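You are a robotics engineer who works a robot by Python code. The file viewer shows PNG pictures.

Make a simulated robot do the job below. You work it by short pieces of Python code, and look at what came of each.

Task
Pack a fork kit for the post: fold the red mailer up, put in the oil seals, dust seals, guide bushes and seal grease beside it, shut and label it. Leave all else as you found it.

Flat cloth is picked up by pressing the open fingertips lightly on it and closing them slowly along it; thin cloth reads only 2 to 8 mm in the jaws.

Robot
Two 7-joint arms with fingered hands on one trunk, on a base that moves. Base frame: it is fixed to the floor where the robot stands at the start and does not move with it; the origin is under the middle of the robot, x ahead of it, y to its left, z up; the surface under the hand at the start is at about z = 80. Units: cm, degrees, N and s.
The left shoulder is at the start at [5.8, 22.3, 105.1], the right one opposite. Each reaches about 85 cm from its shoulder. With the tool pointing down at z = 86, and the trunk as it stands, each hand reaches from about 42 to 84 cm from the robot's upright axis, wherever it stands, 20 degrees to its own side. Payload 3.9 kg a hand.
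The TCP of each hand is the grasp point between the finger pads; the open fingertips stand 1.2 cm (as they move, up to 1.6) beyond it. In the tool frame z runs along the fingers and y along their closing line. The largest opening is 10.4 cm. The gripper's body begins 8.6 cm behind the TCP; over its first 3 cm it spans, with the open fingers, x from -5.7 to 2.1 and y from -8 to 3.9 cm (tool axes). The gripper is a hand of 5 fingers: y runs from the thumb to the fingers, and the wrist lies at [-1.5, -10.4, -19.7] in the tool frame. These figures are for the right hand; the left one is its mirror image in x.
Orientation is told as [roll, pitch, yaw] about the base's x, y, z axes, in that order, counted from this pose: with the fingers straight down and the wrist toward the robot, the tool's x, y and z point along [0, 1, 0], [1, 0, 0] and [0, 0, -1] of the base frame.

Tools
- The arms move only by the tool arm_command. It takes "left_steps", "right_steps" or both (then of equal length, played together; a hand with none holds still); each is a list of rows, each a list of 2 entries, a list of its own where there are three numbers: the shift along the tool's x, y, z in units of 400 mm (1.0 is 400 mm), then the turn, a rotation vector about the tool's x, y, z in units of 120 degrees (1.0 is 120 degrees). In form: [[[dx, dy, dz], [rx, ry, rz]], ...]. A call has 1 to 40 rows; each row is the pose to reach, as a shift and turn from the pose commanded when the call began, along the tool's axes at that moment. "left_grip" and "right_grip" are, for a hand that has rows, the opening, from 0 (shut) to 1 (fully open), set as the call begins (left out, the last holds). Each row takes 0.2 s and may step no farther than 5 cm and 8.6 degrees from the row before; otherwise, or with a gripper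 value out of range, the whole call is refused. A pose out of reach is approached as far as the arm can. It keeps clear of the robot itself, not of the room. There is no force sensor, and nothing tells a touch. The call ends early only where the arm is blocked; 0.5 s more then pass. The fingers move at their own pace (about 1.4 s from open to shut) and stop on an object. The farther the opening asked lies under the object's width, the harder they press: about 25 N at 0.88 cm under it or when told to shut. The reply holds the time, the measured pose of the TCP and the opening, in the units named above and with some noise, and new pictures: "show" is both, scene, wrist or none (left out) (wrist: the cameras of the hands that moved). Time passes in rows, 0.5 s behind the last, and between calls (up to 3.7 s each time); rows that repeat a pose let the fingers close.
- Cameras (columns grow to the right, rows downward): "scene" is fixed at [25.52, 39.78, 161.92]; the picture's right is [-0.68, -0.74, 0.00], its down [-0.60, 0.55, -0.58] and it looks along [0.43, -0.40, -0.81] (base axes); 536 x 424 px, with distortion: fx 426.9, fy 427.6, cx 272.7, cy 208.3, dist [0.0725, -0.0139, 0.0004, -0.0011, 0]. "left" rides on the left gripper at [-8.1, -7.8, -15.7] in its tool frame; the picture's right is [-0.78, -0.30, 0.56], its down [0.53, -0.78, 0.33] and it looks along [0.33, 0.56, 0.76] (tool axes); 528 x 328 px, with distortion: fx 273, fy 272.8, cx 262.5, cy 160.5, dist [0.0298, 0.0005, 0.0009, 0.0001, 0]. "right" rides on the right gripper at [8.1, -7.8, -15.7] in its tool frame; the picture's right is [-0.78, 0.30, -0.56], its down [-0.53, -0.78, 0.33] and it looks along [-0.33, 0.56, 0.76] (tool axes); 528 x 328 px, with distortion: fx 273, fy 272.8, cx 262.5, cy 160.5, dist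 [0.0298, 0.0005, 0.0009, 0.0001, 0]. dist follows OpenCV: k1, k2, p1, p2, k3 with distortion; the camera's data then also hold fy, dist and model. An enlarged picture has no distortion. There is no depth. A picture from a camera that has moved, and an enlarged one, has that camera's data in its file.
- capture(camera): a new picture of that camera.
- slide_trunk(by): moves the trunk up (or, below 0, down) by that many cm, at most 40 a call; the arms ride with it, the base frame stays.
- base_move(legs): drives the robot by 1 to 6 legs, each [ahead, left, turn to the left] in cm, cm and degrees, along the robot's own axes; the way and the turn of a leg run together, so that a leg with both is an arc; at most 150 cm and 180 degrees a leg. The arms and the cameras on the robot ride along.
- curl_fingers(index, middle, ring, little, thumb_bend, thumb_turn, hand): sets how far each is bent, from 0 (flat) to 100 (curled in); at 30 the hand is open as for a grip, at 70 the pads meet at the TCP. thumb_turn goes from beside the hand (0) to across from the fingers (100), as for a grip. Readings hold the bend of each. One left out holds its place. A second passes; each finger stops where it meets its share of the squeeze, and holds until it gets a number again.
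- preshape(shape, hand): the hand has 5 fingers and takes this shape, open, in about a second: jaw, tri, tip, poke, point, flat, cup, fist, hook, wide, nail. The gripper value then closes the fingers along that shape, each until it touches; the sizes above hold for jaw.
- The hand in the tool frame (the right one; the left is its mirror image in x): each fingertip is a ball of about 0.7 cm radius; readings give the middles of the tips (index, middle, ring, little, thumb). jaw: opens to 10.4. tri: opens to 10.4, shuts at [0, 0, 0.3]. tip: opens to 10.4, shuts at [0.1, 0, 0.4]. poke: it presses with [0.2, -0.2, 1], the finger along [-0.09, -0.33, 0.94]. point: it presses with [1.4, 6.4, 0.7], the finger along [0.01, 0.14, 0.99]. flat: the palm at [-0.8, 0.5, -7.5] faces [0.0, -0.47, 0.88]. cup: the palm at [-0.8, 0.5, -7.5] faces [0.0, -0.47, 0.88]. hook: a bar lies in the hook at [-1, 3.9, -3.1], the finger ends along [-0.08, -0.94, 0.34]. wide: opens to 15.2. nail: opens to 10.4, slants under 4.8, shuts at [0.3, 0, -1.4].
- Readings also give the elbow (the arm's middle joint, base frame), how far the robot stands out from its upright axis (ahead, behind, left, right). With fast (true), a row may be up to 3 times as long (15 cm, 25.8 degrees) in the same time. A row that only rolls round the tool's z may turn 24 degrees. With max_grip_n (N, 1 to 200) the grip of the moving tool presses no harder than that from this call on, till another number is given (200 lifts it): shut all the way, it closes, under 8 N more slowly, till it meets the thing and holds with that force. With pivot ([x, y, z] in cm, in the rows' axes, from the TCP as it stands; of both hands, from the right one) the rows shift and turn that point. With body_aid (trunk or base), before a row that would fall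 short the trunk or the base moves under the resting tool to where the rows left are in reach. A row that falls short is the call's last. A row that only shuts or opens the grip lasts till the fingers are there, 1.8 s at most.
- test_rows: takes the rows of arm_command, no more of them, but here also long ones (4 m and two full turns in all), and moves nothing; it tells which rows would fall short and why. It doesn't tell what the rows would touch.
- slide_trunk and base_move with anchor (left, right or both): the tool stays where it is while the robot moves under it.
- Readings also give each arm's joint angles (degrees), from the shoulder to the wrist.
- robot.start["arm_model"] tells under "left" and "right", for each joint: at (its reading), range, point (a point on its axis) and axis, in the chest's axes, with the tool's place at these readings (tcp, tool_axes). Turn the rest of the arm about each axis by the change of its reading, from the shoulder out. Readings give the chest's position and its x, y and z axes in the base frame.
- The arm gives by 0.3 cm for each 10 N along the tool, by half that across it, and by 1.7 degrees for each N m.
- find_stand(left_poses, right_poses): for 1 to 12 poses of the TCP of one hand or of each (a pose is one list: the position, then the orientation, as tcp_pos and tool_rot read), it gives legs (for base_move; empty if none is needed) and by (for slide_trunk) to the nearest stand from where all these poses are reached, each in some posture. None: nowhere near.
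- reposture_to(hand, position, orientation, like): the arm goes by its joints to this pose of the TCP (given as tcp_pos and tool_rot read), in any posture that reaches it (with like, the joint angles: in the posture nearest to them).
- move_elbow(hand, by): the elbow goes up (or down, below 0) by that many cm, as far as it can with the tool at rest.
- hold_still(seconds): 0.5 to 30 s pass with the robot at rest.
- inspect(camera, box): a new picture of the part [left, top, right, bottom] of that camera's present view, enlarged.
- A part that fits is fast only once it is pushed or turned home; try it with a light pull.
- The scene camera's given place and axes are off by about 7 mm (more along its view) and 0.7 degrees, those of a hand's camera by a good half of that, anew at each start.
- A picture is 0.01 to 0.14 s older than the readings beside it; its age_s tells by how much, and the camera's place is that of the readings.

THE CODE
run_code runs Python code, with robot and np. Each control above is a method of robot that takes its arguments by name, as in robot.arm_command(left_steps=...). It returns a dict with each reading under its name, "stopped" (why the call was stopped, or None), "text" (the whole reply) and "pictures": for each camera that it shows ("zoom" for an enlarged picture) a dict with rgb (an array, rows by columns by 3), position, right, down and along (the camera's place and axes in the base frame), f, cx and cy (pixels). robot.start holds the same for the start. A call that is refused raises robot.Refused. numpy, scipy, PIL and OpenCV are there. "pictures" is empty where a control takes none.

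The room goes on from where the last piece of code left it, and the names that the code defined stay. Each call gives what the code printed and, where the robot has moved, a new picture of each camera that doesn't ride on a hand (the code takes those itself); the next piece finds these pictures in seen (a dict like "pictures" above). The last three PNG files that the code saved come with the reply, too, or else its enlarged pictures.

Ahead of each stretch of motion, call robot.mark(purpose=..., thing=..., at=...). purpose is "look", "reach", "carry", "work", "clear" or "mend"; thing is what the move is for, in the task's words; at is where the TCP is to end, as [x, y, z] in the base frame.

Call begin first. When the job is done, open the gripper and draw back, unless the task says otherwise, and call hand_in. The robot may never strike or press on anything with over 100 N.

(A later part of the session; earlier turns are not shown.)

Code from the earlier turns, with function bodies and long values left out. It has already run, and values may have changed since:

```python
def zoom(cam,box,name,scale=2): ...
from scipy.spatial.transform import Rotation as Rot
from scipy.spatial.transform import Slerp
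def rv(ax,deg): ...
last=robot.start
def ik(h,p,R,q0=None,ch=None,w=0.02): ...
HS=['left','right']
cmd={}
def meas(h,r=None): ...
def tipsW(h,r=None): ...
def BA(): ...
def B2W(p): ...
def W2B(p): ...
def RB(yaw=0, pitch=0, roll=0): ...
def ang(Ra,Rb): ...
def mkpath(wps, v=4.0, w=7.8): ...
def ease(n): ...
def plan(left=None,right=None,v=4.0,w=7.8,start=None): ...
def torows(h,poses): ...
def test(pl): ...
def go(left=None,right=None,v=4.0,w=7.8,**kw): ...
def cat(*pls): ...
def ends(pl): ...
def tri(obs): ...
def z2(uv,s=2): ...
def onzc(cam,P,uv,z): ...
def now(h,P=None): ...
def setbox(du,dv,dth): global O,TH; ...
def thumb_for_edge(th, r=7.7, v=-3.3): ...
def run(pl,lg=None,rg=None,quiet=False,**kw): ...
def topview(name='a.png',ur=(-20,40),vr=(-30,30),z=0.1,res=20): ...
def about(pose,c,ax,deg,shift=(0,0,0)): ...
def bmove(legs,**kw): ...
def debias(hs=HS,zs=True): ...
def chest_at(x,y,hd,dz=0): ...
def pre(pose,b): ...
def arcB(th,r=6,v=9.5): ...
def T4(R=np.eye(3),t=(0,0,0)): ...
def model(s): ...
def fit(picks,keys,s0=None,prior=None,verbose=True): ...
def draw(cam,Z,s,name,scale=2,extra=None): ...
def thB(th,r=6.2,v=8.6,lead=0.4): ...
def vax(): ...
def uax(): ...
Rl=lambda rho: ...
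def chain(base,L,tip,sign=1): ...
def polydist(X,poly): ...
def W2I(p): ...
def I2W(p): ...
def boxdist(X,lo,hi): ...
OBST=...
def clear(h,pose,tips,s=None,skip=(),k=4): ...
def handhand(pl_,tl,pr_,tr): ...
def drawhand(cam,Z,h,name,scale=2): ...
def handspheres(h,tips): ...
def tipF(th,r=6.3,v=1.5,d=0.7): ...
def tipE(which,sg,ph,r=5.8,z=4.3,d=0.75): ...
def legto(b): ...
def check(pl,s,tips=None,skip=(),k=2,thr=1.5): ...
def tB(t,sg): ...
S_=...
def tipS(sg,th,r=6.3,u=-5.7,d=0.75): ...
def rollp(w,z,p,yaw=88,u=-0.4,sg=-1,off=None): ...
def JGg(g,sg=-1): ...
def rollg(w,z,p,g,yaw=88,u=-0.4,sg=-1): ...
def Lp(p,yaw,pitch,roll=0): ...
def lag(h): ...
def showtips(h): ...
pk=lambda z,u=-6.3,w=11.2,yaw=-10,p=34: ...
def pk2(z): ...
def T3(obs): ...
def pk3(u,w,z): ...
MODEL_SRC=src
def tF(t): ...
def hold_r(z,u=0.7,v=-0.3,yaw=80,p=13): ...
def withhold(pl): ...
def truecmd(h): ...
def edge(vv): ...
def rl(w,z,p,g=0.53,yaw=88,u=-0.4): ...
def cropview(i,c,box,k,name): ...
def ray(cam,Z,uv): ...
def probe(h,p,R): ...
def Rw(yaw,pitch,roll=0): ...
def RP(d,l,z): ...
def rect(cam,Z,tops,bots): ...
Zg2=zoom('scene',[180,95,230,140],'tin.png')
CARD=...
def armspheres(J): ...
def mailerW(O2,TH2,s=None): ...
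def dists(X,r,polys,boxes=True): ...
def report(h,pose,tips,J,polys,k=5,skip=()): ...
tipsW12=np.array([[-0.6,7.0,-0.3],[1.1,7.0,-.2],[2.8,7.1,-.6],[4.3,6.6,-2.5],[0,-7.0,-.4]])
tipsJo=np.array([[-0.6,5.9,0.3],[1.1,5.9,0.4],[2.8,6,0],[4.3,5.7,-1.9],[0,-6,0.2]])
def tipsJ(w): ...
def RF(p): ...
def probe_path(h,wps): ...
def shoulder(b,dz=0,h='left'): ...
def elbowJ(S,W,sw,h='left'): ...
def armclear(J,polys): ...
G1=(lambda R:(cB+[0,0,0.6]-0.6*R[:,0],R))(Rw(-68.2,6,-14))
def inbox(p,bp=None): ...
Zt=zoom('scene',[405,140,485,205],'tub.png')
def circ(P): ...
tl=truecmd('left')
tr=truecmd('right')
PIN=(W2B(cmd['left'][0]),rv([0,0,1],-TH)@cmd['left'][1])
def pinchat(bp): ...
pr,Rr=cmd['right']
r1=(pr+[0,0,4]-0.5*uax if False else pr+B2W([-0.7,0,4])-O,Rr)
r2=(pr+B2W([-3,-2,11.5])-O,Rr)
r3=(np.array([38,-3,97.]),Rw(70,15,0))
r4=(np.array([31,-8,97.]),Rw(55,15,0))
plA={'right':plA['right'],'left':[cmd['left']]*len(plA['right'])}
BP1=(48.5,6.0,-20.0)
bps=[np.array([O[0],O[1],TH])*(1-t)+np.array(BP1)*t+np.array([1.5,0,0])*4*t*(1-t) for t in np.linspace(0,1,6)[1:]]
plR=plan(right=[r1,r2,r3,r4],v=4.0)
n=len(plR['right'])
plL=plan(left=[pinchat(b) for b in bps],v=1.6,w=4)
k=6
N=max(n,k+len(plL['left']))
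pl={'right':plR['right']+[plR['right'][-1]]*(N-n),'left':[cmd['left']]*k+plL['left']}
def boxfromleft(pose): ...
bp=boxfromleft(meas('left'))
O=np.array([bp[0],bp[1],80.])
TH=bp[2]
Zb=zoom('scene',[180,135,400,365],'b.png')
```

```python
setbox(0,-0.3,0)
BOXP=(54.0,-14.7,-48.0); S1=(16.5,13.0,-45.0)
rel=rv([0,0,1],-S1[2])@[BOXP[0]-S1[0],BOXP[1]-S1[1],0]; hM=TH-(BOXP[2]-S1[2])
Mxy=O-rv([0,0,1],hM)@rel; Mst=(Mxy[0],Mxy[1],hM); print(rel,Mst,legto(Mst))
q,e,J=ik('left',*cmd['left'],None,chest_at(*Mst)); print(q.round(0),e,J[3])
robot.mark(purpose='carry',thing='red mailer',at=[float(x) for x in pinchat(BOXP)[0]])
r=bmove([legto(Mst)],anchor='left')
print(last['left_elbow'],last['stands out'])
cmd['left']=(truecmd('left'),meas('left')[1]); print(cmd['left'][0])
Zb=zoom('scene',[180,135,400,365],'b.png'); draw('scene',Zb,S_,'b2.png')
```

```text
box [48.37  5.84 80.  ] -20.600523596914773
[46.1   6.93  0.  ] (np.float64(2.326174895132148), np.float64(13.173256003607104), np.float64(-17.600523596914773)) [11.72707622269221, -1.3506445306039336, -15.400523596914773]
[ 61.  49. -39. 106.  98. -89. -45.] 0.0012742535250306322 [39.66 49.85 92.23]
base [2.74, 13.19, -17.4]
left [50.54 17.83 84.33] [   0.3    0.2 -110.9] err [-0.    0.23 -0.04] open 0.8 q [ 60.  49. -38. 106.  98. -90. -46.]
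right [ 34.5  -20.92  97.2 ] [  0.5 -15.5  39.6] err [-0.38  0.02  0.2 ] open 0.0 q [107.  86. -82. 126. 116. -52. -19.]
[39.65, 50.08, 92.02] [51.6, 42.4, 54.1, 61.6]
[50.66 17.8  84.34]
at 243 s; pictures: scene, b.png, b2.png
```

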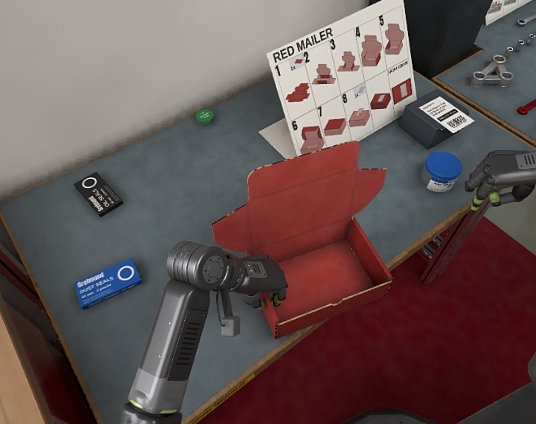

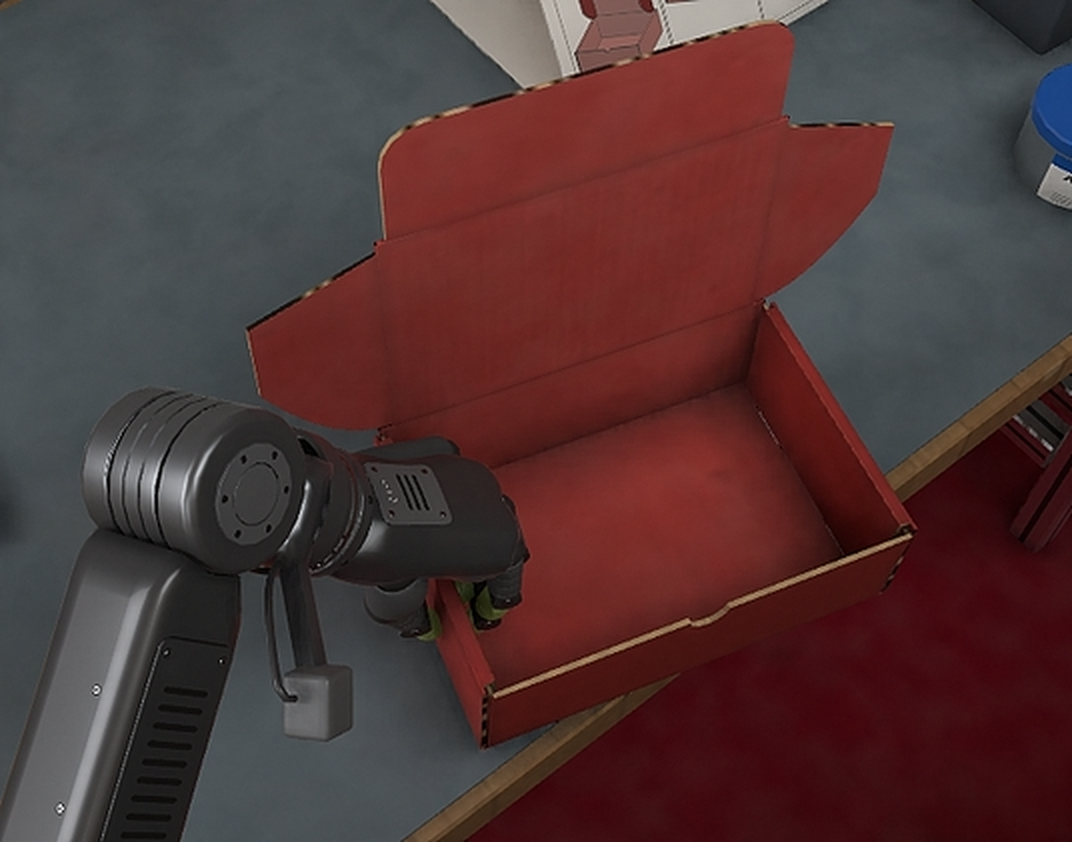

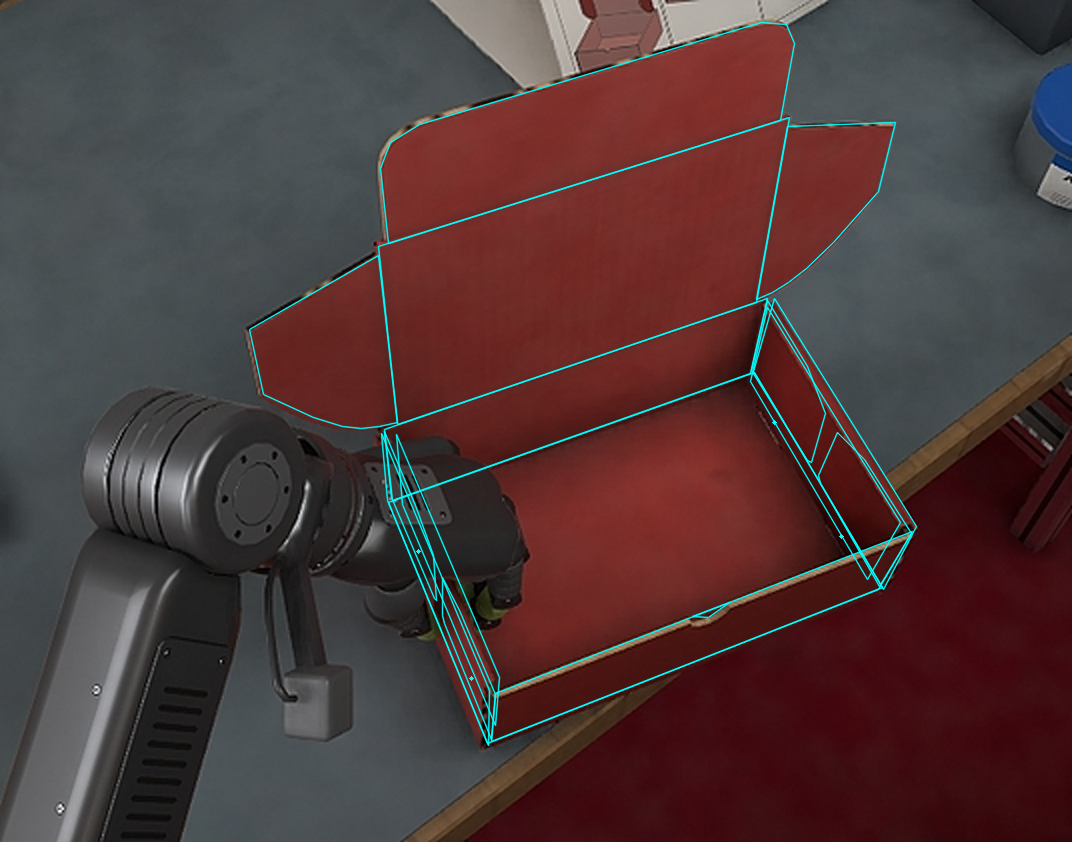

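```python
setbox(0,0.2,0)
x0,y0,h0=last['robot x, y, heading']
dth=BOXP[2]-TH; Q=rv([0,0,1],dth)
b1=np.array([BOXP[0],BOXP[1],0])+Q@(np.array([x0,y0,0])-[O[0],O[1],0]); S1=(b1[0],b1[1],h0+dth); print(S1,legto(S1))
Oold,THold=O.copy(),TH
r=bmove([legto(S1)])
x1,y1,h1=last['robot x, y, heading']; Q=rv([0,0,1],h1-h0)
O=np.array([x1,y1,0])+Q@(Oold-[x0,y0,0]); TH=THold+h1-h0; print(O,TH,last['left_elbow'],last['stands out'])
Zb=zoom('scene',[255,95,455,315],'b.png'); draw('scene',Zb,S_,'b2.png')
```

```text
box [48.44  6.03 80.  ] -20.600523596914773
(np.float64(16.726478517788095), np.float64(12.690600660044858), np.float64(-44.79947640308522)) [12.351504928287618, 6.862005681739927, -27.399476403085224]
base [16.99, 12.89, -45.1]
left [60.99 -5.31 84.54] [   0.2    0.2 -138.5] err [-0.57 -0.01  0.2 ] open 0.72 q [ 60.  49. -38. 106.  98. -90. -46.]
right [ 28.68 -32.28  97.05] [  0.3 -15.6  11.9] err [-0.9  -0.01  0.05] open 0.0 q [107.  86. -81. 126. 116. -52. -19.]
[ 54.12 -14.7   80.  ] -48.30052359691478 [66.27, 28.08, 92.13] [51.5, 42.4, 54.1, 61.7]
at 245 s; pictures: scene, b.png, b2.png
```

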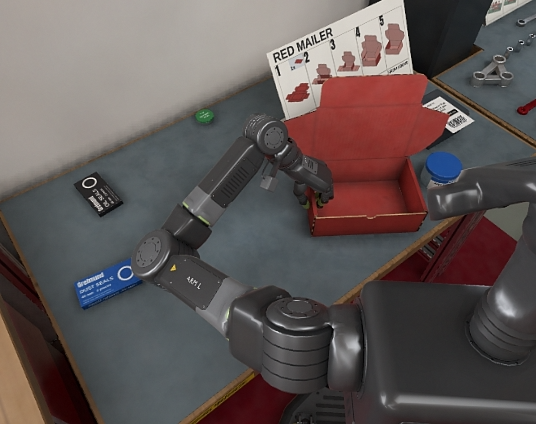

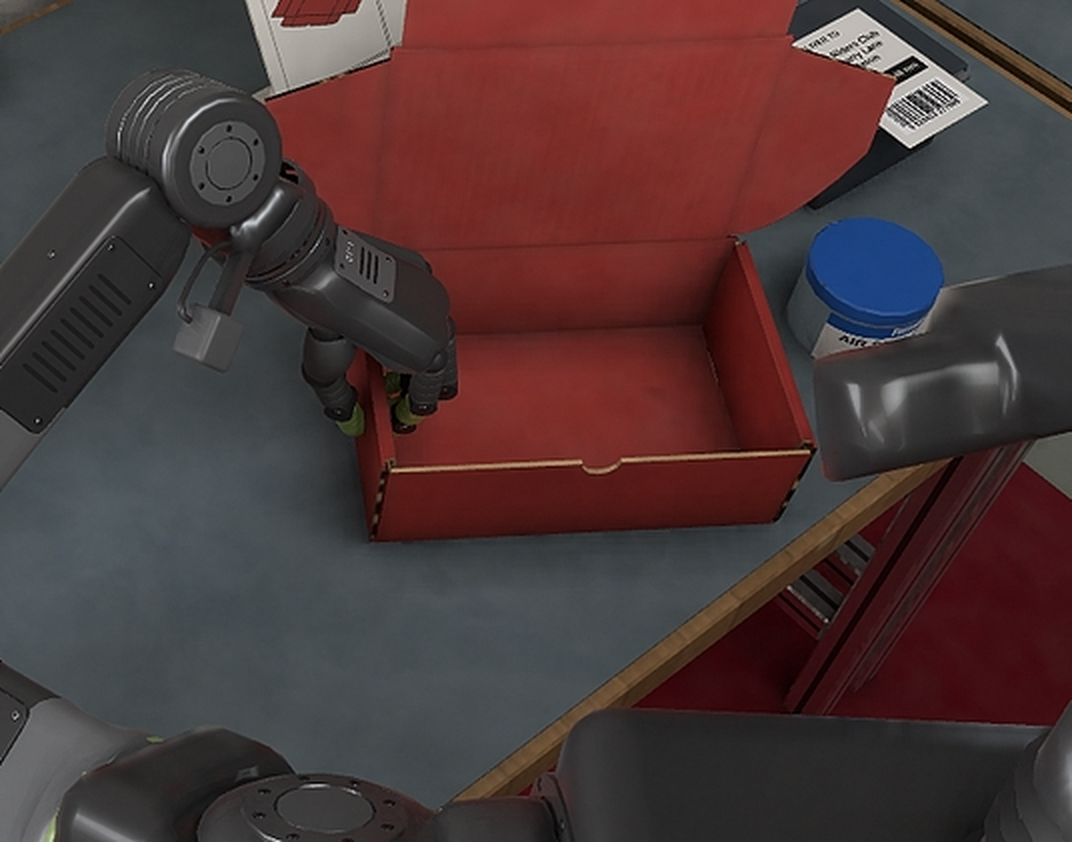

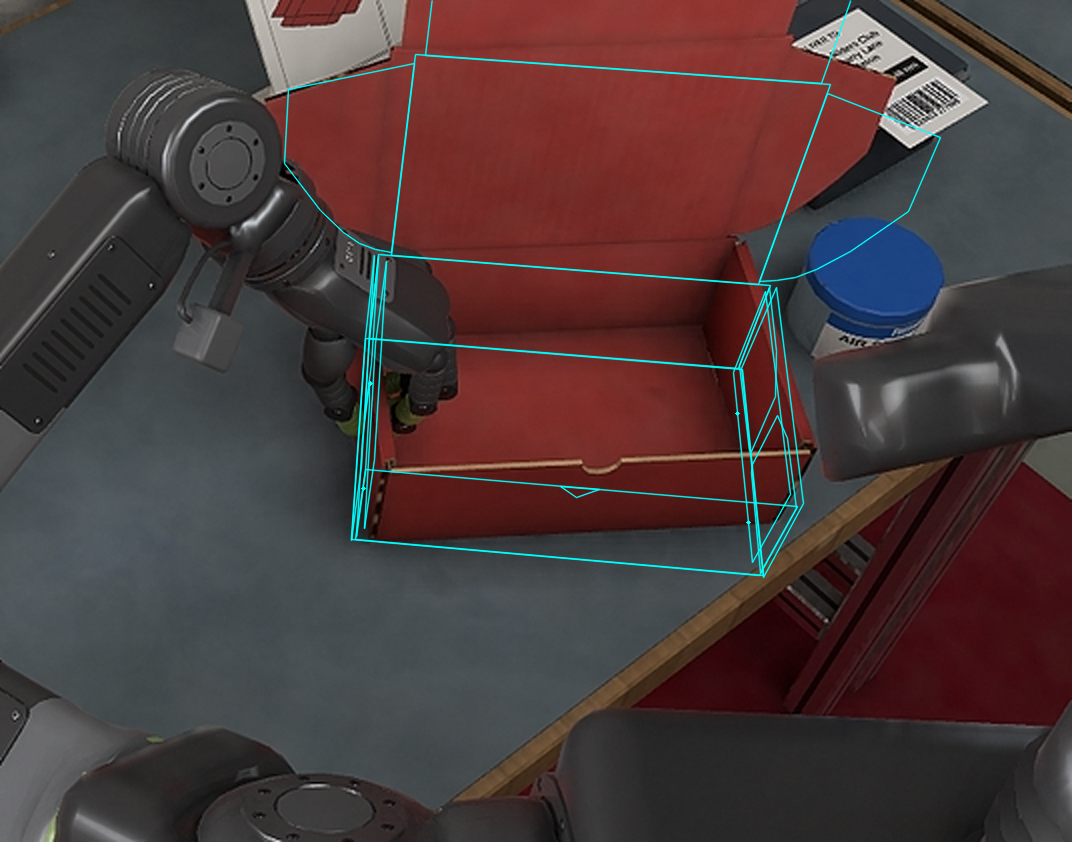

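```python
pk={('F',1):(376,541),('F',0):(774,520),('F',2):(390,469),('F',3):(808,451),('L',0):(728,237),('L',2):(393,48),('L',3):(795,36),('wl',6):(264,100),('wr',6):(894,77),('wr',5):(868,150),('notch',1):(601,472)}
s=fit([('scene',Zb,pk)],['du','dv','yaw','L','B','F','roll'],S_,prior={'B':0.2,'F':0.2,'roll':0.1})
setbox(s['du'],s['dv'],s['yaw']); S_.update(L=s['L'],B=s['B'],F=s['F'])
draw('scene',Zb,S_,'b2.png')
for h in HS: cmd[h]=(truecmd(h),meas(h)[1]); print(h,cmd[h][0],meas(h)[0],now(h)[0])
showtips('left')
BOXP=(O[0],O[1],TH)
def polys():
    P=dict(CARD); P.update({'m_'+k:v for k,v in model(S_).items() if len(v)>3}); return P
POL=polys()
OBST['tub']=tuple((W2I([47.8,-36.5,80])+np.array(d)).tolist() for d in ([-4,-4,0],[4,4,6.3]))
for b in [(27.5,10,-72),(27.5,12,-72),(27.5,8,-75)]:
    q,e,J=ik('left',*G1,None,chest_at(*b)); print(b,round(e,1),q.round(0),J[3].round(0),report('left',G1,tipsW12,J,POL,6,skip=('table',)))
```

```text
{'du': 1.87, 'dv': 0.04, 'yaw': 9.43, 'L': -2.27, 'B': 87.36, 'F': 87.79, 'roll': 0.29} rms 0.093 max 0.21
box [ 55.39 -16.06  80.  ] -38.874631182851665
left [61.13 -5.45 84.37] [60.99 -5.31 84.54] [60.97 -5.48 84.49]
right [ 28.75 -32.3   97.03] [ 28.68 -32.28  97.05] [ 28.7  -32.19  97.12]
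[[-2.66, 10.96, 4.21], [-1.45, 10.84, 4.34], [0.04, 10.65, 4.79], [1.58, 10.19, 5.83], [-2.22, 12.7, 4.35]] open 0.72
(27.5, 10, -72) 0.0 [ 70.  50. -36.  47.  77. -59. -12.] [79.  0. 96.] {'wall:little2': 1.4, 'board:fore': 2.2, 'leg:cam': 3.6, 'foot:thumb3': 4.2, 'm_wl:fore': 4.2, 'm_L:fore': 10.7}
(27.5, 12, -72) 0.0 [ 75.  46. -38.  39.  78. -58. -15.] [79. -0. 97.] {'wall:little2': 1.4, 'board:fore': 1.5, 'm_wl:fore': 3.4, 'leg:cam': 3.6, 'foot:thumb3': 4.2, 'm_L:fore': 9.9}
(27.5, 8, -75) 0.0 [ 61.  59. -31.  56.  80. -58.  -9.] [80.  1. 96.] {'wall:little2': 1.4, 'board:fore': 2.9, 'leg:cam': 3.6, 'foot:thumb3': 4.2, 'm_wl:upper': 5.1, 'm_sl:upper': 11.1}
at 245 s; pictures: scene, b2.png
```

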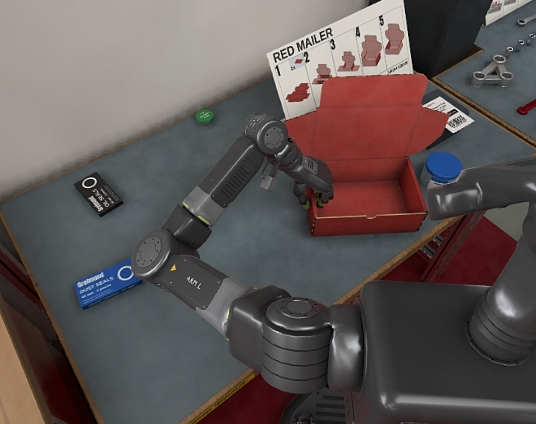

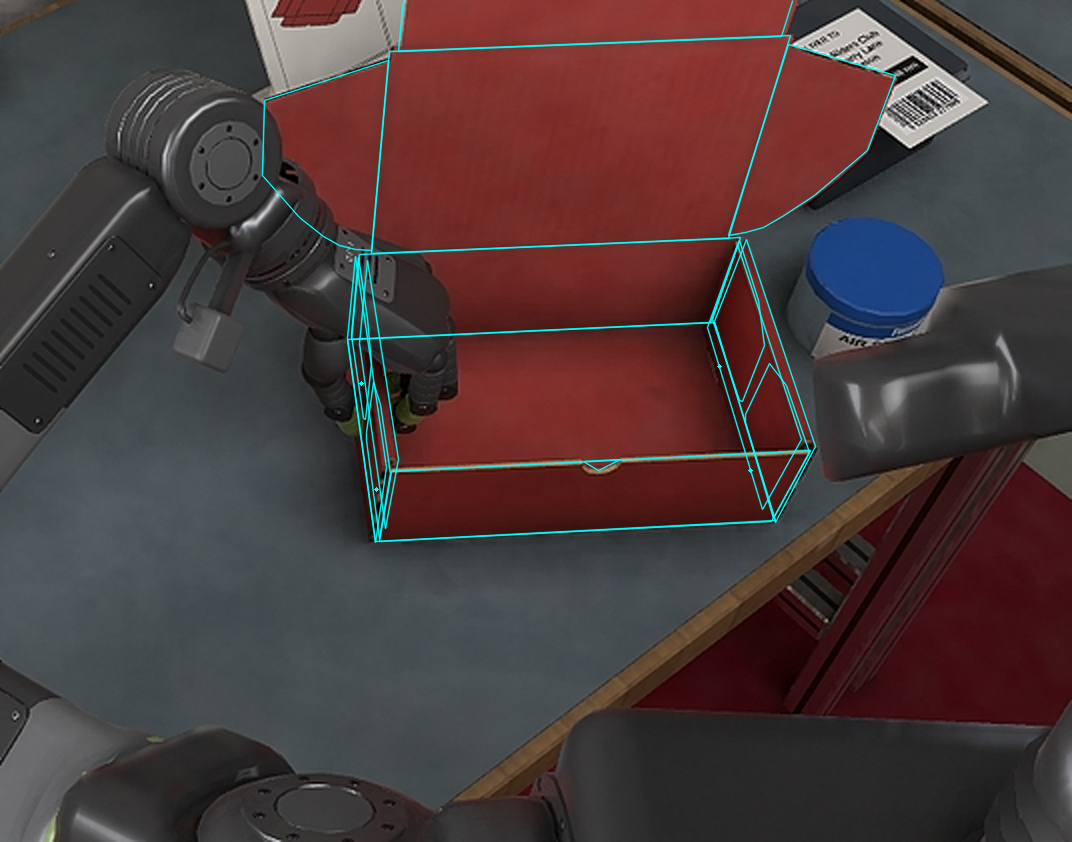

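```python
def sim(h,poses,tips,q0=None,ch=None,P=None,skip=('table',),every=1,k=3,thr=2.5,verbose=True,item=None):
    q=np.array(last[h+'_joint angles'] if q0 is None else q0,float); P=P or polys(); out=[]
    for i,po in enumerate(poses):
        q,e,J=ik(h,*po,q,ch); tp=tips(i) if callable(tips) else tips
        c=report(h,po,tp,J,P,k,skip); c={a:b for a,b in c.items() if b<thr}
        if item is not None:
            X=item@po[1].T+po[0]
            for n,d in dists(X,np.zeros(len(X)),P).items():
                if n not in skip and d.min()<1.5: c['ITEM:'+n]=round(float(d.min()),1)
        if verbose and (c or e>0.3 or i==len(poses)-1 or i%4==0): print(i,po[0].round(1),'e%.1f'%e,q.round(0).astype(int).tolist(),'elb',J[3].round(0),c)
    return q
def tipsJ(w):
    t=np.clip(w/10.4,0,1); T=tipsJo*t+(1-t)*np.array([[-0.6,.7,.4],[1.1,.7,.4],[2.7,.8,0],[4.2,1,-1.2],[0,-.8,.3]]); T[:,2]+=0.5*4*t*(1-t); return T
SK=('table','m_base')
p0,R0=cmd['left']
Roil=Rw(-90.2,0,10); Goil=(np.array([98.3,27.65,81.85]),Roil)
w_oil=[(p0+[0,0,5],R0),(p0+B2W([-1,2,9])-O,Rw(-135,0,0)),(np.array([70,9,94.]),Rw(-120,0,4)),(np.array([88,23,91.]),Rw(-97,0,10)),(Goil[0]+[-1.0,0,4.5],Roil),Goil]
pl1=plan(left=w_oil); print('to oil',len(pl1['left'])); q1=sim('left',pl1['left'],lambda i:tipsJ(3.5 if i<3 else 8),skip=SK)
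for nm,Rp,pp in (('L2',RB(0,0,10),[0,-4.4,2.1]),('L5',RB(-90,0,10),[-1,-3,2.1])):
    Pl=(B2W(pp),Rp)
    w=[(Goil[0]+[-1,0,4],Roil),(np.array([84,20,91.]),Rw(-85,0,10) if nm=='L2' else Rw(-100,0,10)),(B2W([-6,16,14]),Rw(-62,0,10) if nm=='L2' else Rw(-120,0,10)),(B2W([pp[0]-1.5,pp[1]+4,13]),Rp),(B2W([pp[0],pp[1],8]),Rp),Pl]
    pl2=plan(left=w,start={'left':Goil}); print(nm,len(pl2['left'])); q2=sim('left',pl2['left'],tipsJ(6),q1,skip=SK)
    for dn,Gd in (('A',(np.array([76.9,36.9,81.85]),Rw(-13.3,0,0))),('B',(np.array([77.3,38.5,81.85]),Rw(-193.3,0,0)))):
        if (nm,dn) in (('L2','B'),): continue
        Rm=Rot.from_matrix([Rp,Gd[1]]); SL=Slerp([0,1],Rm)
        w=[(B2W([pp[0],pp[1],8]),Rp),(B2W([pp[0]-1.5,pp[1]+4,12]),Rp),(B2W([-6,16,13]),SL(0.2).as_matrix()),(np.array([72,24,90.]),SL(0.8).as_matrix()),(Gd[0]+[0,0,4],Gd[1]),Gd]
        pl3=plan(left=w,start={'left':Pl}); print(nm,dn,len(pl3['left'])); q3=sim('left',pl3['left'],tipsJ(7),q2,skip=('m_base',))
```

```text
to oil 17
0 [61.1 -5.5 86.3] e0.0 [63, 48, -38, 105, 99, -92, -44] elb [67. 27. 93.] {'m_il:index3': 0.9, 'm_eFl:index3': 1.3, 'm_sl:thumb3': 1.4}
1 [61.1 -5.4 89.7] e0.0 [67, 47, -37, 105, 101, -95, -41] elb [67. 26. 94.] {'m_il:index3': 1.1, 'm_eFl:index3': 1.7, 'm_sl:thumb3': 1.7}
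4 [65.4  3.3 93.9] e0.0 [62, 65, -26, 110, 110, -93, -39] elb [66. 36. 98.] {}
8 [77.2 15.6 93.3] e0.0 [48, 95, -28, 98, 124, -76, -63] elb [ 60.  47. 108.] {}
12 [91.1 24.8 90.1] e0.0 [52, 86, -29, 66, 114, -81, -75] elb [ 62.  45. 104.] {}
16 [98.3 27.6 81.8] e0.0 [69, 68, -33, 31, 97, -85, -92] elb [ 66.  37. 100.] {}
L2 21
0 [98.  27.6 83.9] e0.0 [70, 70, -33, 35, 97, -86, -89] elb [ 66.  38. 101.] {}
4 [86.1 21.4 90.6] e0.0 [54, 99, -43, 89, 120, -62, -57] elb [ 58.  49. 109.] {}
8 [72.2 11.7 93. ] e0.0 [48, 105, -31, 126, 96, -53, -3] elb [ 56.  49. 112.] {}
12 [60.7  0.  94. ] e0.0 [77, 58, -42, 140, 67, -103, 47] elb [ 68.  31. 100.] {}
16 [ 54.  -15.3  93. ] e0.0 [112, 25, -89, 117, 67, -103, 91] elb [ 66.  12. 112.] {}
17 [ 52.9 -18.5  90.5] e0.0 [110, 19, -92, 111, 64, -101, 92] elb [ 64.   9. 111.] {'m_L:middle1': 2.2}
18 [ 52.6 -19.5  86.6] e0.0 [106, 17, -95, 110, 60, -99, 94] elb [ 64.   7. 109.] {'m_L:middle1': 1.5, 'm_B:middle2': 1.7, 'm_F:thumb2': 2.4}
19 [ 52.6 -19.5  83.7] e0.0 [103, 17, -97, 110, 56, -97, 95] elb [ 64.   7. 107.] {'m_B:middle1': 1.3, 'm_L:middle1': 1.6, 'm_F:thumb1': 1.8}
20 [ 52.6 -19.5  82.1] e0.0 [102, 17, -99, 109, 54, -96, 96] elb [ 64.   7. 106.] {'m_B:middle1': 1.2, 'm_F:thumb1': 1.7, 'm_L:ring1': 2.4}
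L2 A 21
0 [ 52.6 -19.5  84. ] e0.0 [104, 17, -97, 110, 57, -97, 95] elb [ 64.   7. 107.] {'m_B:middle1': 1.1, 'm_L:middle1': 1.2, 'm_F:thumb1': 1.7}
1 [ 52.6 -19.5  87.2] e0.0 [107, 17, -94, 110, 60, -99, 93] elb [ 64.   8. 109.] {'m_L:middle1': 1.3, 'm_B:middle2': 1.6, 'm_F:thumb2': 2.1}
2 [ 53.1 -18.1  90.5] e0.0 [110, 20, -92, 112, 64, -101, 92] elb [ 65.   9. 111.] {'m_L:middle1': 2.1}
4 [ 55.5 -11.5  92.5] e0.0 [113, 31, -90, 124, 68, -103, 93] elb [ 67.  15. 112.] {}
8 [61.9  2.7 93. ] e0.0 [115, 64, -88, 142, 69, -100, 84] elb [ 67.  34. 110.] {}
12 [68.6 16.4 91.4] e0.0 [119, 100, -92, 143, 67, -89, 61] elb [ 57.  50. 104.] {}
16 [74.9 31.6 88.6] e0.0 [119, 126, -93, 128, 69, -76, 31] elb [44. 56. 99.] {}
19 [76.9 36.9 83.4] e0.0 [120, 131, -101, 120, 67, -66, 23] elb [41. 56. 98.] {'table:middle3': 1.9}
20 [76.9 36.9 81.8] e0.0 [120, 132, -104, 120, 65, -64, 23] elb [41. 56. 98.] {'table:middle3': 0.3}
L5 21
0 [98.  27.6 83.9] e0.0 [70, 70, -33, 35, 97, -86, -89] elb [ 66.  38. 101.] {}
4 [86.4 21.6 90.5] e0.0 [54, 94, -39, 81, 122, -73, -71] elb [ 60.  47. 107.] {}
8 [72.9 12.1 92.9] e0.0 [55, 97, -36, 111, 120, -66, -53] elb [ 59.  48. 108.] {}
12 [61.2  0.8 94. ] e0.0 [68, 70, -36, 125, 102, -78, -26] elb [ 66.  38. 100.] {}
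16 [ 54.1 -13.7  93. ] e0.0 [80, 39, -50, 114, 87, -82, -18] elb [68. 20. 97.] {}
18 [ 52.7 -17.8  86.5] e0.0 [74, 34, -56, 110, 78, -76, -20] elb [67. 18. 94.] {'m_ir:middle2': 2.0}
19 [ 52.7 -17.8  83.7] e0.0 [71, 34, -58, 110, 76, -73, -21] elb [66. 19. 93.] {'m_ir:middle1': 1.7, 'm_eFr:middle1': 2.1, 'm_eBr:middle1': 2.2}
20 [ 52.7 -17.8  82.1] e0.0 [70, 35, -58, 110, 74, -72, -22] elb [66. 19. 92.] {'m_ir:middle1': 1.7, 'm_eFr:middle1': 2.1, 'm_eBr:middle1': 2.2}
L5 A 23
0 [ 52.7 -17.8  84. ] e0.0 [72, 34, -57, 110, 76, -74, -21] elb [66. 19. 93.] {'m_ir:middle1': 1.4, 'm_eFr:middle1': 1.9, 'm_eBr:middle1': 2.1}
1 [ 52.7 -17.8  87.2] e0.0 [75, 34, -56, 110, 79, -77, -19] elb [67. 18. 95.] {'m_ir:middle2': 1.9}
4 [55.8 -9.8 92.5] e0.0 [77, 48, -47, 121, 87, -80, -13] elb [68. 25. 97.] {}
8 [62.3  3.4 92.9] e0.0 [66, 83, -38, 133, 95, -66, -5] elb [ 63.  44. 104.] {}
12 [67.1 13.2 92. ] e0.0 [66, 112, -50, 137, 94, -48, 9] elb [ 52.  52. 112.] {}
16 [71.7 23.4 90.1] e0.0 [67, 126, -63, 134, 85, -42, 27] elb [ 45.  54. 116.] {}
20 [76.9 36.9 85.8] e0.0 [69, 132, -79, 120, 81, -36, 34] elb [ 42.  55. 116.] {}
21 [76.9 36.9 83.4] e0.0 [69, 130, -83, 120, 75, -33, 38] elb [ 43.  55. 115.] {'table:middle3': 1.9}
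22 [76.9 36.9 81.8] e0.0 [70, 129, -86, 120, 71, -32, 40] elb [ 44.  55. 115.] {'table:middle3': 0.3}
L5 B 21
0 [ 52.7 -17.8  84. ] e0.0 [72, 34, -57, 110, 76, -74, -21] elb [66. 19. 93.] {'m_ir:middle1': 1.4, 'm_eFr:middle1': 1.9, 'm_eBr:middle1': 2.1}
1 [ 52.7 -17.8  87.2] e0.0 [75, 34, -56, 110, 79, -77, -19] elb [67. 18. 95.] {'m_ir:middle2': 1.9}
4 [55.8 -9.9 92.5] e0.0 [77, 46, -47, 116, 94, -83, -25] elb [68. 24. 97.] {}
8 [62.7  4.1 92.9] e0.0 [67, 68, -36, 113, 117, -93, -59] elb [66. 37. 99.] {}
12 [69.3 17.8 91.1] e0.0 [91, 85, -70, 100, 128, -108, -102] elb [ 63.  44. 105.] {}
15 [73.9 29.  89.2] e2.9 [156, 85, -147, 86, 120, -115, -133] elb [ 62.  45. 108.] {}
16 [75.5 33.5 88.4] e5.0 [150, 84, -147, 78, 115, -115, -146] elb [ 62.  44. 108.] {}
17 [76.8 37.  87.4] e5.7 [146, 83, -147, 71, 111, -115, -158] elb [ 62.  44. 108.] {}
18 [77.3 38.5 85.8] e5.1 [143, 84, -147, 68, 108, -115, -165] elb [ 62.  44. 107.] {}
19 [77.3 38.5 83.4] e3.4 [143, 86, -147, 70, 106, -115, -165] elb [ 62.  45. 106.] {'table:middle3': 1.9}
20 [77.3 38.5 81.9] e2.3 [144, 88, -147, 71, 105, -115, -164] elb [ 61.  46. 106.] {'table:middle3': 0.3}
at 245 s; pictures: none, as the robot has not moved
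```

```python
w_oil=[(p0+[0,0,5],R0),(p0+B2W([-1,2,8.5])-O,Rw(-133,0,0)),(np.array([71,9,93.]),Rw(-120,0,4)),(np.array([88,23,90.]),Rw(-97,0,10)),(Goil[0]+[-0.8,0,4.0],Roil)]
pl1=plan(left=w_oil); pl1={'left':[cmd['left']]+pl1['left']}
t=test(pl1)
if 'every row' in t['text']:
    robot.mark(purpose='reach',thing='oil seals',at=[float(x) for x in Goil[0]])
    r=run(pl1,lg=0.77,max_grip_n=15)
    print(last['left_elbow'],last['left_fingertips'],tipsW('left'))
    Zb=zoom('scene',[255,95,455,315],'b.png'); draw('scene',Zb,S_,'b2.png')
    Zl=zoom('left',[0,0,528,328],'l.png')
```

```text
every row is in reach
left fingertips at the last pose, as now bent (base frame): [[97.4, 26.7, 85.5], [98.6, 26.8, 85.8], [100.1, 26.9, 86.5], [101.4, 26.7, 87.8], [97.5, 28.5, 85.6]]
left [97.31 27.66 85.83] [  9.7  -0.1 -90.3] err [-0.19  0.01 -0.02] open 8.03 q [ 65.  71. -22.  40.  92. -90. -86.]
[65.78, 38.49, 99.96] [[-0.61, 4.66, 0.43], [1.09, 4.77, 0.35], [2.63, 4.79, 0.01], [4.15, 4.56, -1.24], [0.01, -4.78, 0.29]] [[ 96.76  23.    85.31]
 [ 98.42  22.88  85.68]
 [ 99.88  22.86  86.27]
 [101.17  23.08  87.76]
 [ 97.39  32.44  85.54]]
at 251 s; pictures: scene, b.png, b2.png, l.png
```

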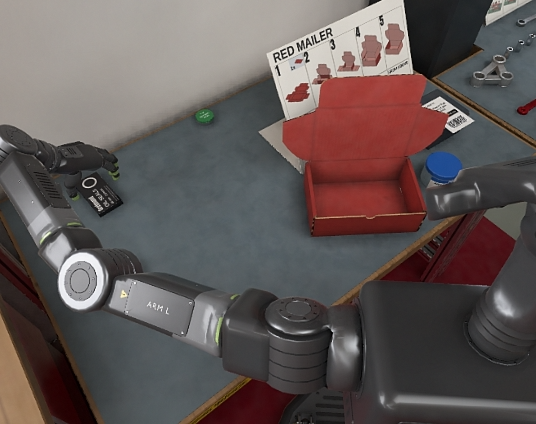

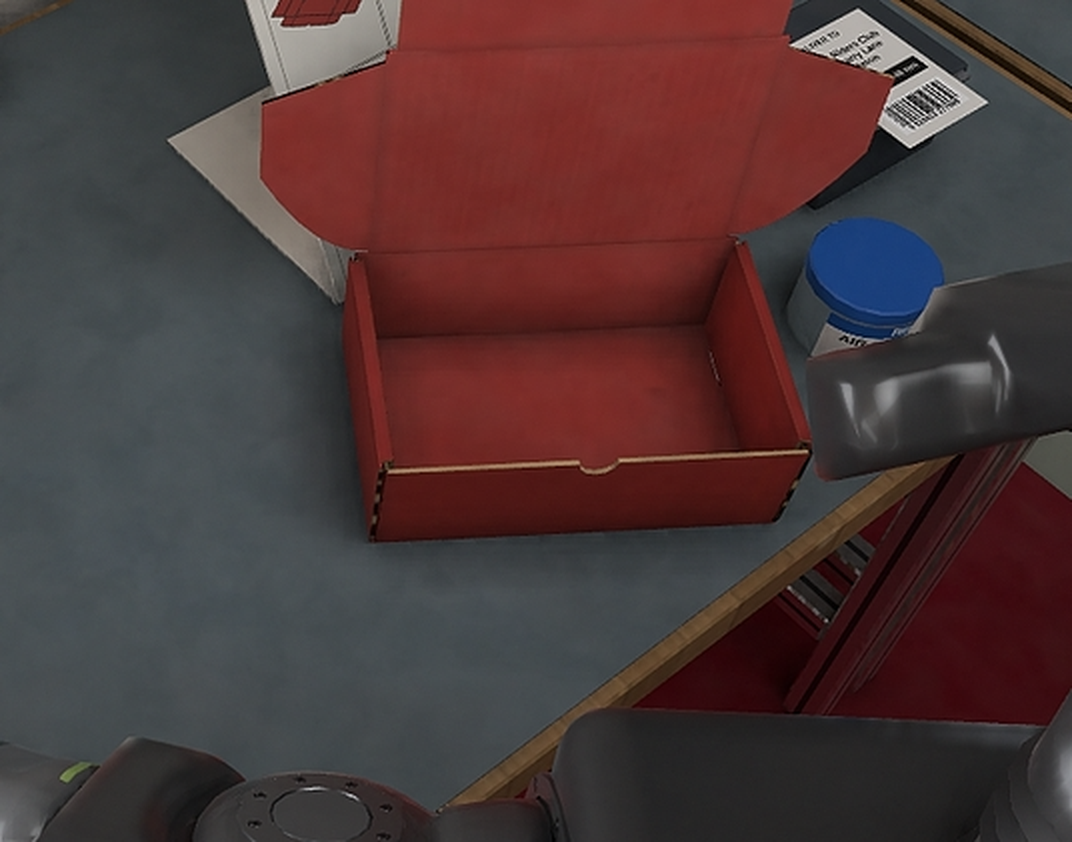

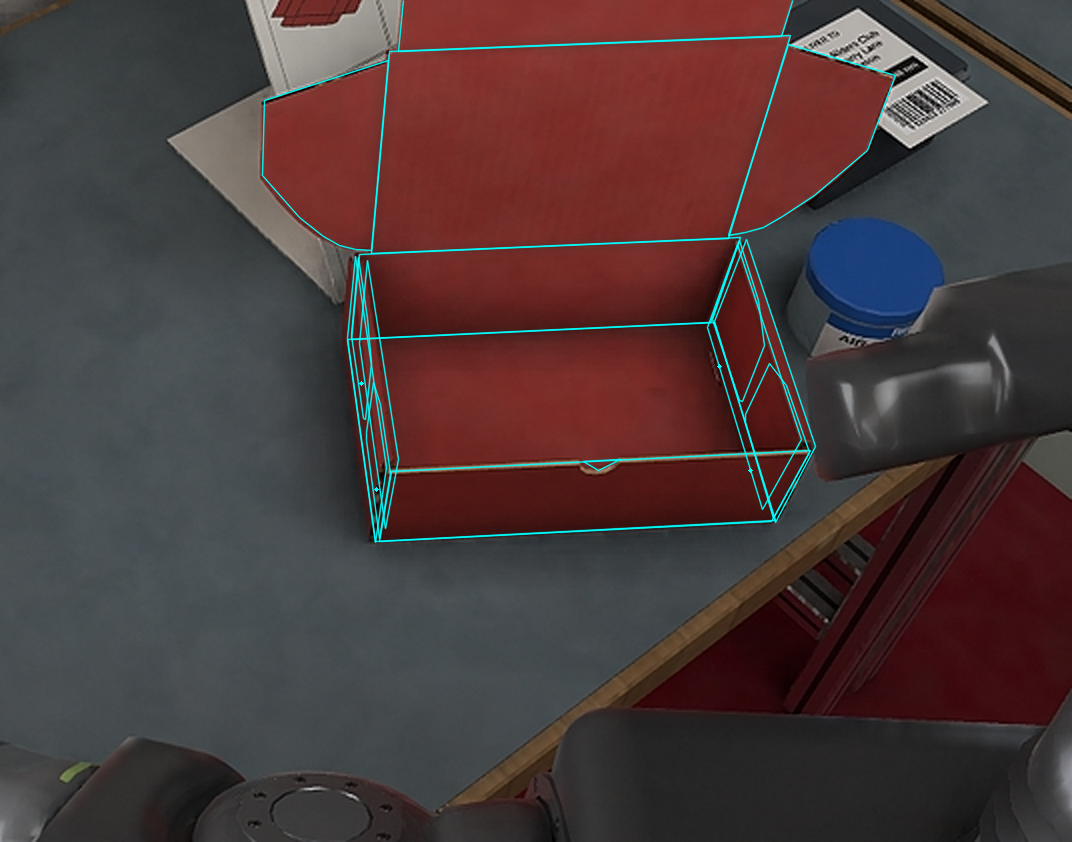

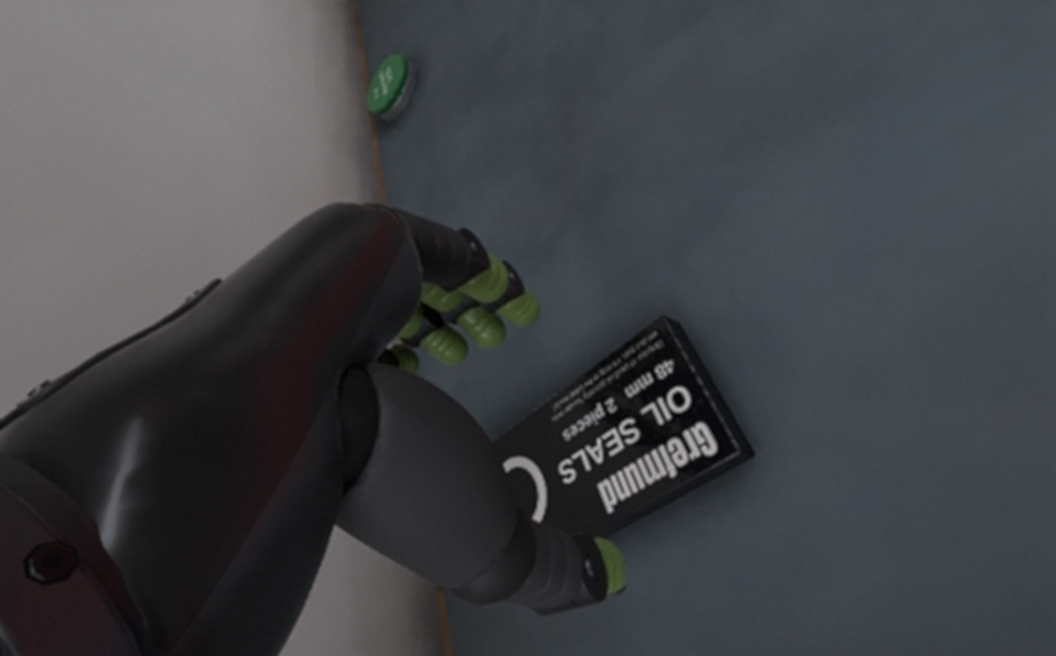

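```python
for u in [(664,318),(738,455),(497,440),(622,527)]: print(onzc('left',Zl,z2(u),81.35))
print('tin',T3([('left',Zl,z2((389,84))),('scene',Zg2,z2((528,378)))]))
debias(['left'])
Roil=Rw(-90.2,1,6); Goil=(np.array([97.8,27.65,81.32]),Roil)
pl=plan(left=[(Goil[0]+[-0.2,0,1.5],Roil),Goil],v=2.0); t=test(pl); print(len(pl['left']))
```

```text
[93.54 24.62 81.35]
[93.66 30.37 81.35]
[103.4   24.47  81.35]
[98.83 30.57 81.35]
tin [103.77  -7.3   81.28]
debias left [-0.14 -0.06 -0.04]
every row is in reach
left fingertips at the last pose, as now bent (base frame): [[97.4, 23.0, 80.9], [99.1, 23.0, 81.1], [100.6, 22.9, 81.7], [102.0, 23.3, 83.1], [98.0, 32.5, 80.9]]
3
at 251 s; pictures: scene
```

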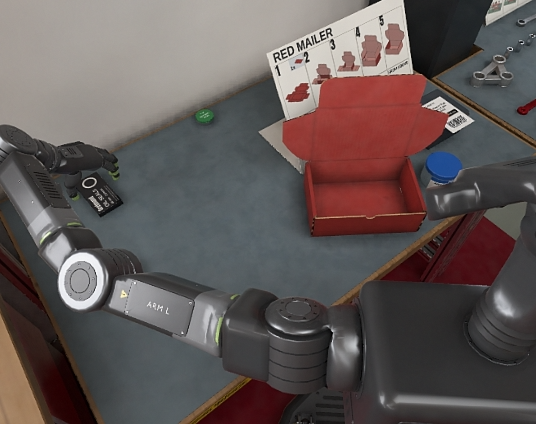

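```python
Goil=(np.array([97.8,27.5,81.32]),Roil)
pl=plan(left=[(Goil[0]+[-0.2,0,1.5],Roil),Goil],v=2.0)
run(pl)
r=run({'left':[cmd['left']]},lg=0.0,max_grip_n=15)
print(last['left_fingertips'],tipsW('left'),last['left_bend'])
Zl=zoom('left',[0,0,528,328],'l.png')
```

```text
left [97.98 27.64 81.36] [  6.2  -1.3 -90.3] err [0.18 0.14 0.04] open 8.03 q [ 73.  64. -25.  22.  87. -91. -95.]
left [98.03 27.61 81.41] [  6.2  -1.1 -90.3] err [0.23 0.11 0.09] open 5.31 q [ 74.  64. -26.  22.  87. -91. -95.]
[[-0.6, 3.42, 0.31], [1.2, 3.39, 0.38], [2.82, 3.34, 0.04], [4.19, 4.14, -1.17], [-0.06, -3.48, 0.4]] [[ 97.45  24.19  81.1 ]
 [ 99.25  24.21  81.23]
 [100.82  24.26  81.74]
 [102.05  23.48  83.1 ]
 [ 98.03  31.08  80.94]] [49.0, 49.0, 50.0, 46.0, 50.0, 100.0]
at 254 s; pictures: scene, l.png
```

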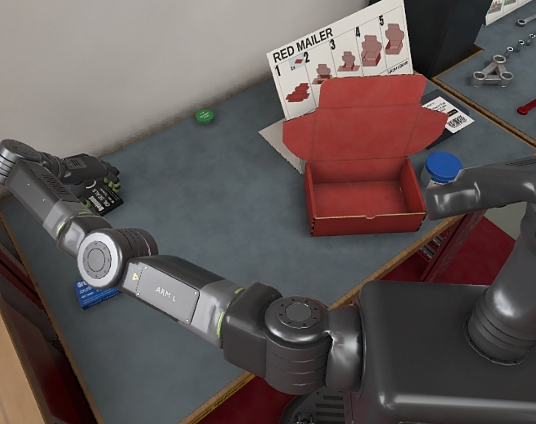

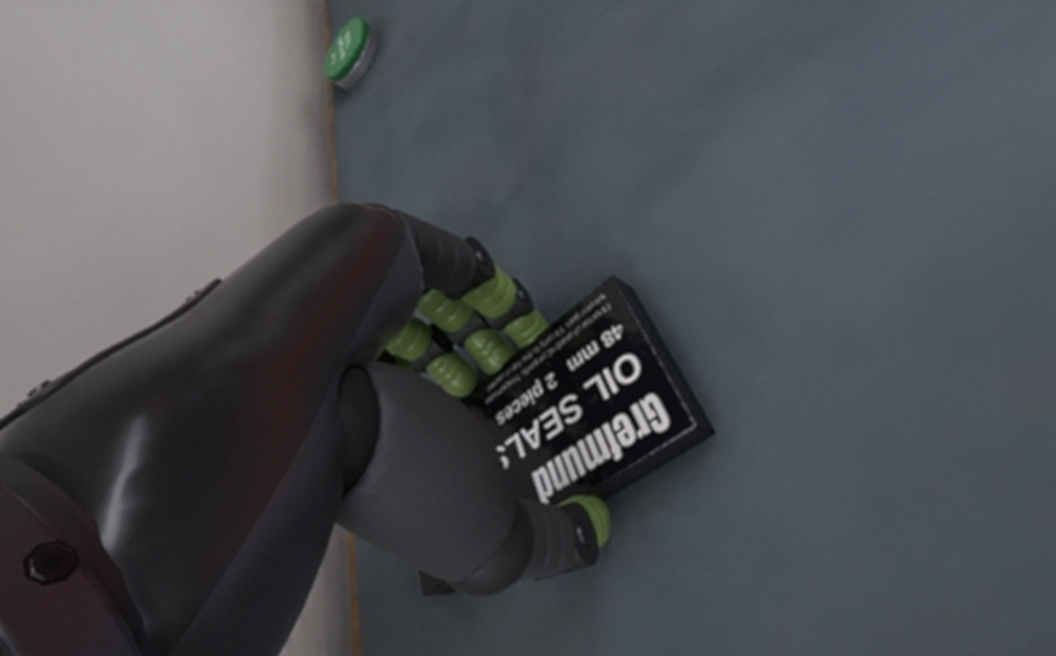

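```python
def itempts(c,ax,dims,pose):
    a=np.array([np.cos(np.radians(ax)),np.sin(np.radians(ax)),0]); b=np.array([-a[1],a[0],0])
    X=np.array([np.array(c)+a*i*dims[0]/2+b*j*dims[1]/2+[0,0,k*dims[2]] for i in (-1,-.5,0,.5,1) for j in (-1,0,1) for k in (0,1)])
    return (X-pose[0])@pose[1]
IT=itempts([99.55,27.6,80],-0.2,(11.8,5.95,1.35),meas('left'))
Rp=RB(0,1,6); pp=np.array([0,-4.7,1.7])
Rm=lambda y:Rw(y,1,6)
w=[(cmd['left'][0]+[-0.5,0,3],Roil),(np.array([86,20,89.]),Rm(-82)),(B2W([-5.5,17,12.5]),Rm(-58)),(B2W([-1.5,2,12]),Rp),(B2W([0,pp[1]+0.3,10.2]),Rp)]
pl=plan(left=w); sim('left',pl['left'],last['left_fingertips'],item=IT,skip=SK); t=test(pl)
if 'every row' in t['text']:
    robot.mark(purpose='carry',thing='oil seals',at=[float(x) for x in B2W(pp)])
    run({'left':pl['left'][:2]})
    Zl=zoom('left',[0,0,528,328],'l.png')
```

```text
0 [97.6 27.5 83.4] e0.0 [74, 65, -25, 27, 87, -93, -91] elb [ 67.  36. 100.] {}
4 [85.8 19.9 89. ] e0.0 [42, 99, -35, 89, 122, -58, -52] elb [ 59.  48. 109.] {}
8 [72.1 10.5 91.6] e0.0 [31, 112, -22, 126, 98, -41, 5] elb [ 56.  48. 117.] {}
12 [60.9 -0.7 92.5] e0.0 [-9, 135, 24, 140, 73, -45, 76] elb [ 59.  34. 127.] {}
16 [ 54.4 -15.8  91.6] e2.5 [-66, 147, 87, 122, 65, -92, 92] elb [ 67.  16. 112.] {}
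17 [ 53.2 -18.3  90.7] e4.6 [-66, 147, 85, 121, 64, -87, 93] elb [ 67.  16. 112.] {'m_L:middle1': 2.1}
18 [ 52.6 -19.5  90.2] e5.6 [-66, 147, 84, 121, 63, -85, 93] elb [ 67.  16. 112.] {'m_L:middle1': 1.7}
every row is in reach
left fingertips at the last pose, as now bent (base frame): [[55.1, -22.0, 89.9], [56.2, -20.6, 90.0], [57.1, -19.3, 90.6], [58.5, -18.8, 92.0], [50.0, -17.3, 89.9]]
left [96.85 27.09 85.58] [  6.1  -1.1 -88.7] err [ 0.46 -0.07  0.11] open 5.25 q [ 66.  69. -21.  38.  91. -92. -83.]
at 255 s; pictures: scene, l.png
```

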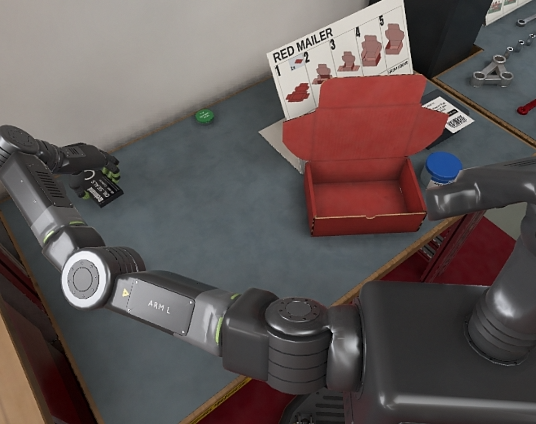

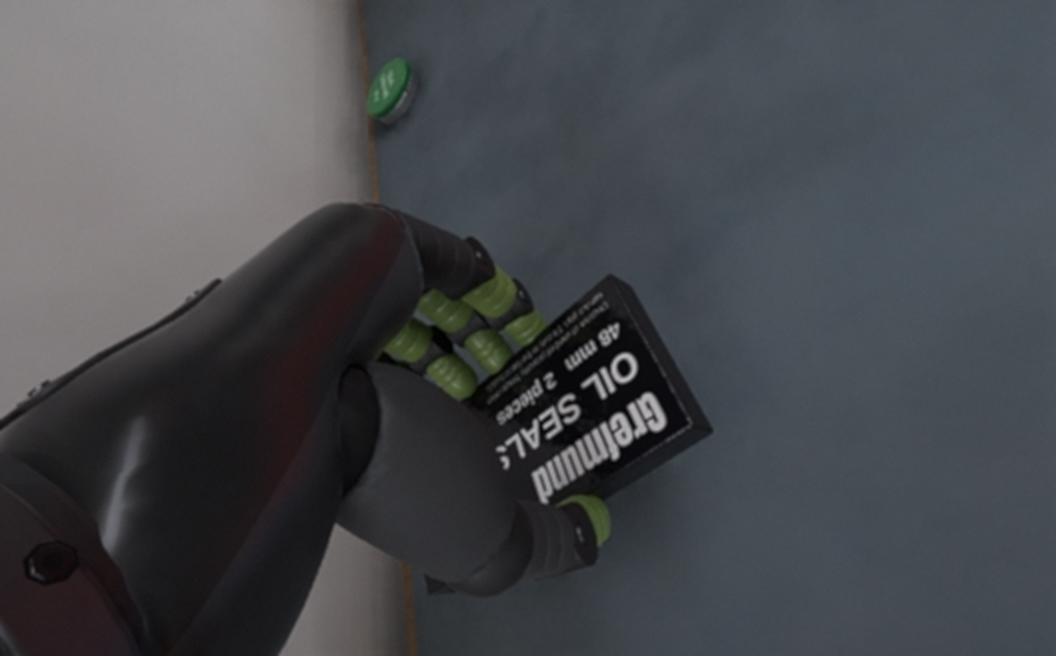

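```python
rest=pl['left'][2:]
run({'left':rest[:11]}); print(last['left_elbow'])
sim('left',rest[11:]+[(B2W([0,-4.7,6]),Rp),(B2W(pp),Rp)],last['left_fingertips'],item=IT,skip=SK)
Zl=zoom('left',[0,0,528,328],'l.png')
```

```text
left [60.92 -0.64 92.65] [  6.   -0.9 -55.8] err [-0.03  0.08  0.16] open 5.17 q [ -9. 134.  25. 140.  72. -46.  76.]
[59.41, 33.98, 126.81]
0 [59.2 -4.3 92.4] e0.0 [-25, 136, 44, 137, 73, -59, 84] elb [ 62.  29. 124.] {}
3 [ 54.4 -15.8  91.6] e2.4 [-66, 147, 87, 122, 65, -92, 92] elb [ 67.  16. 112.] {}
4 [ 53.2 -18.3  90.7] e4.5 [-66, 147, 85, 121, 64, -87, 93] elb [ 67.  16. 112.] {'m_L:middle1': 2.1}
5 [ 52.6 -19.5  90.2] e5.5 [-66, 147, 84, 121, 63, -85, 93] elb [ 67.  16. 112.] {'m_L:middle1': 1.7}
6 [ 52.4 -19.7  86. ] e6.1 [-66, 147, 77, 122, 59, -79, 97] elb [ 67.  16. 112.] {'m_L:middle1': 1.4, 'm_B:middle1': 1.6, 'm_F:thumb2': 1.9}
7 [ 52.4 -19.7  81.7] e6.8 [-66, 147, 70, 122, 55, -73, 101] elb [ 67.  16. 111.] {'m_F:thumb1': 1.0, 'm_B:middle1': 1.1}
at 258 s; pictures: scene, l.png
```

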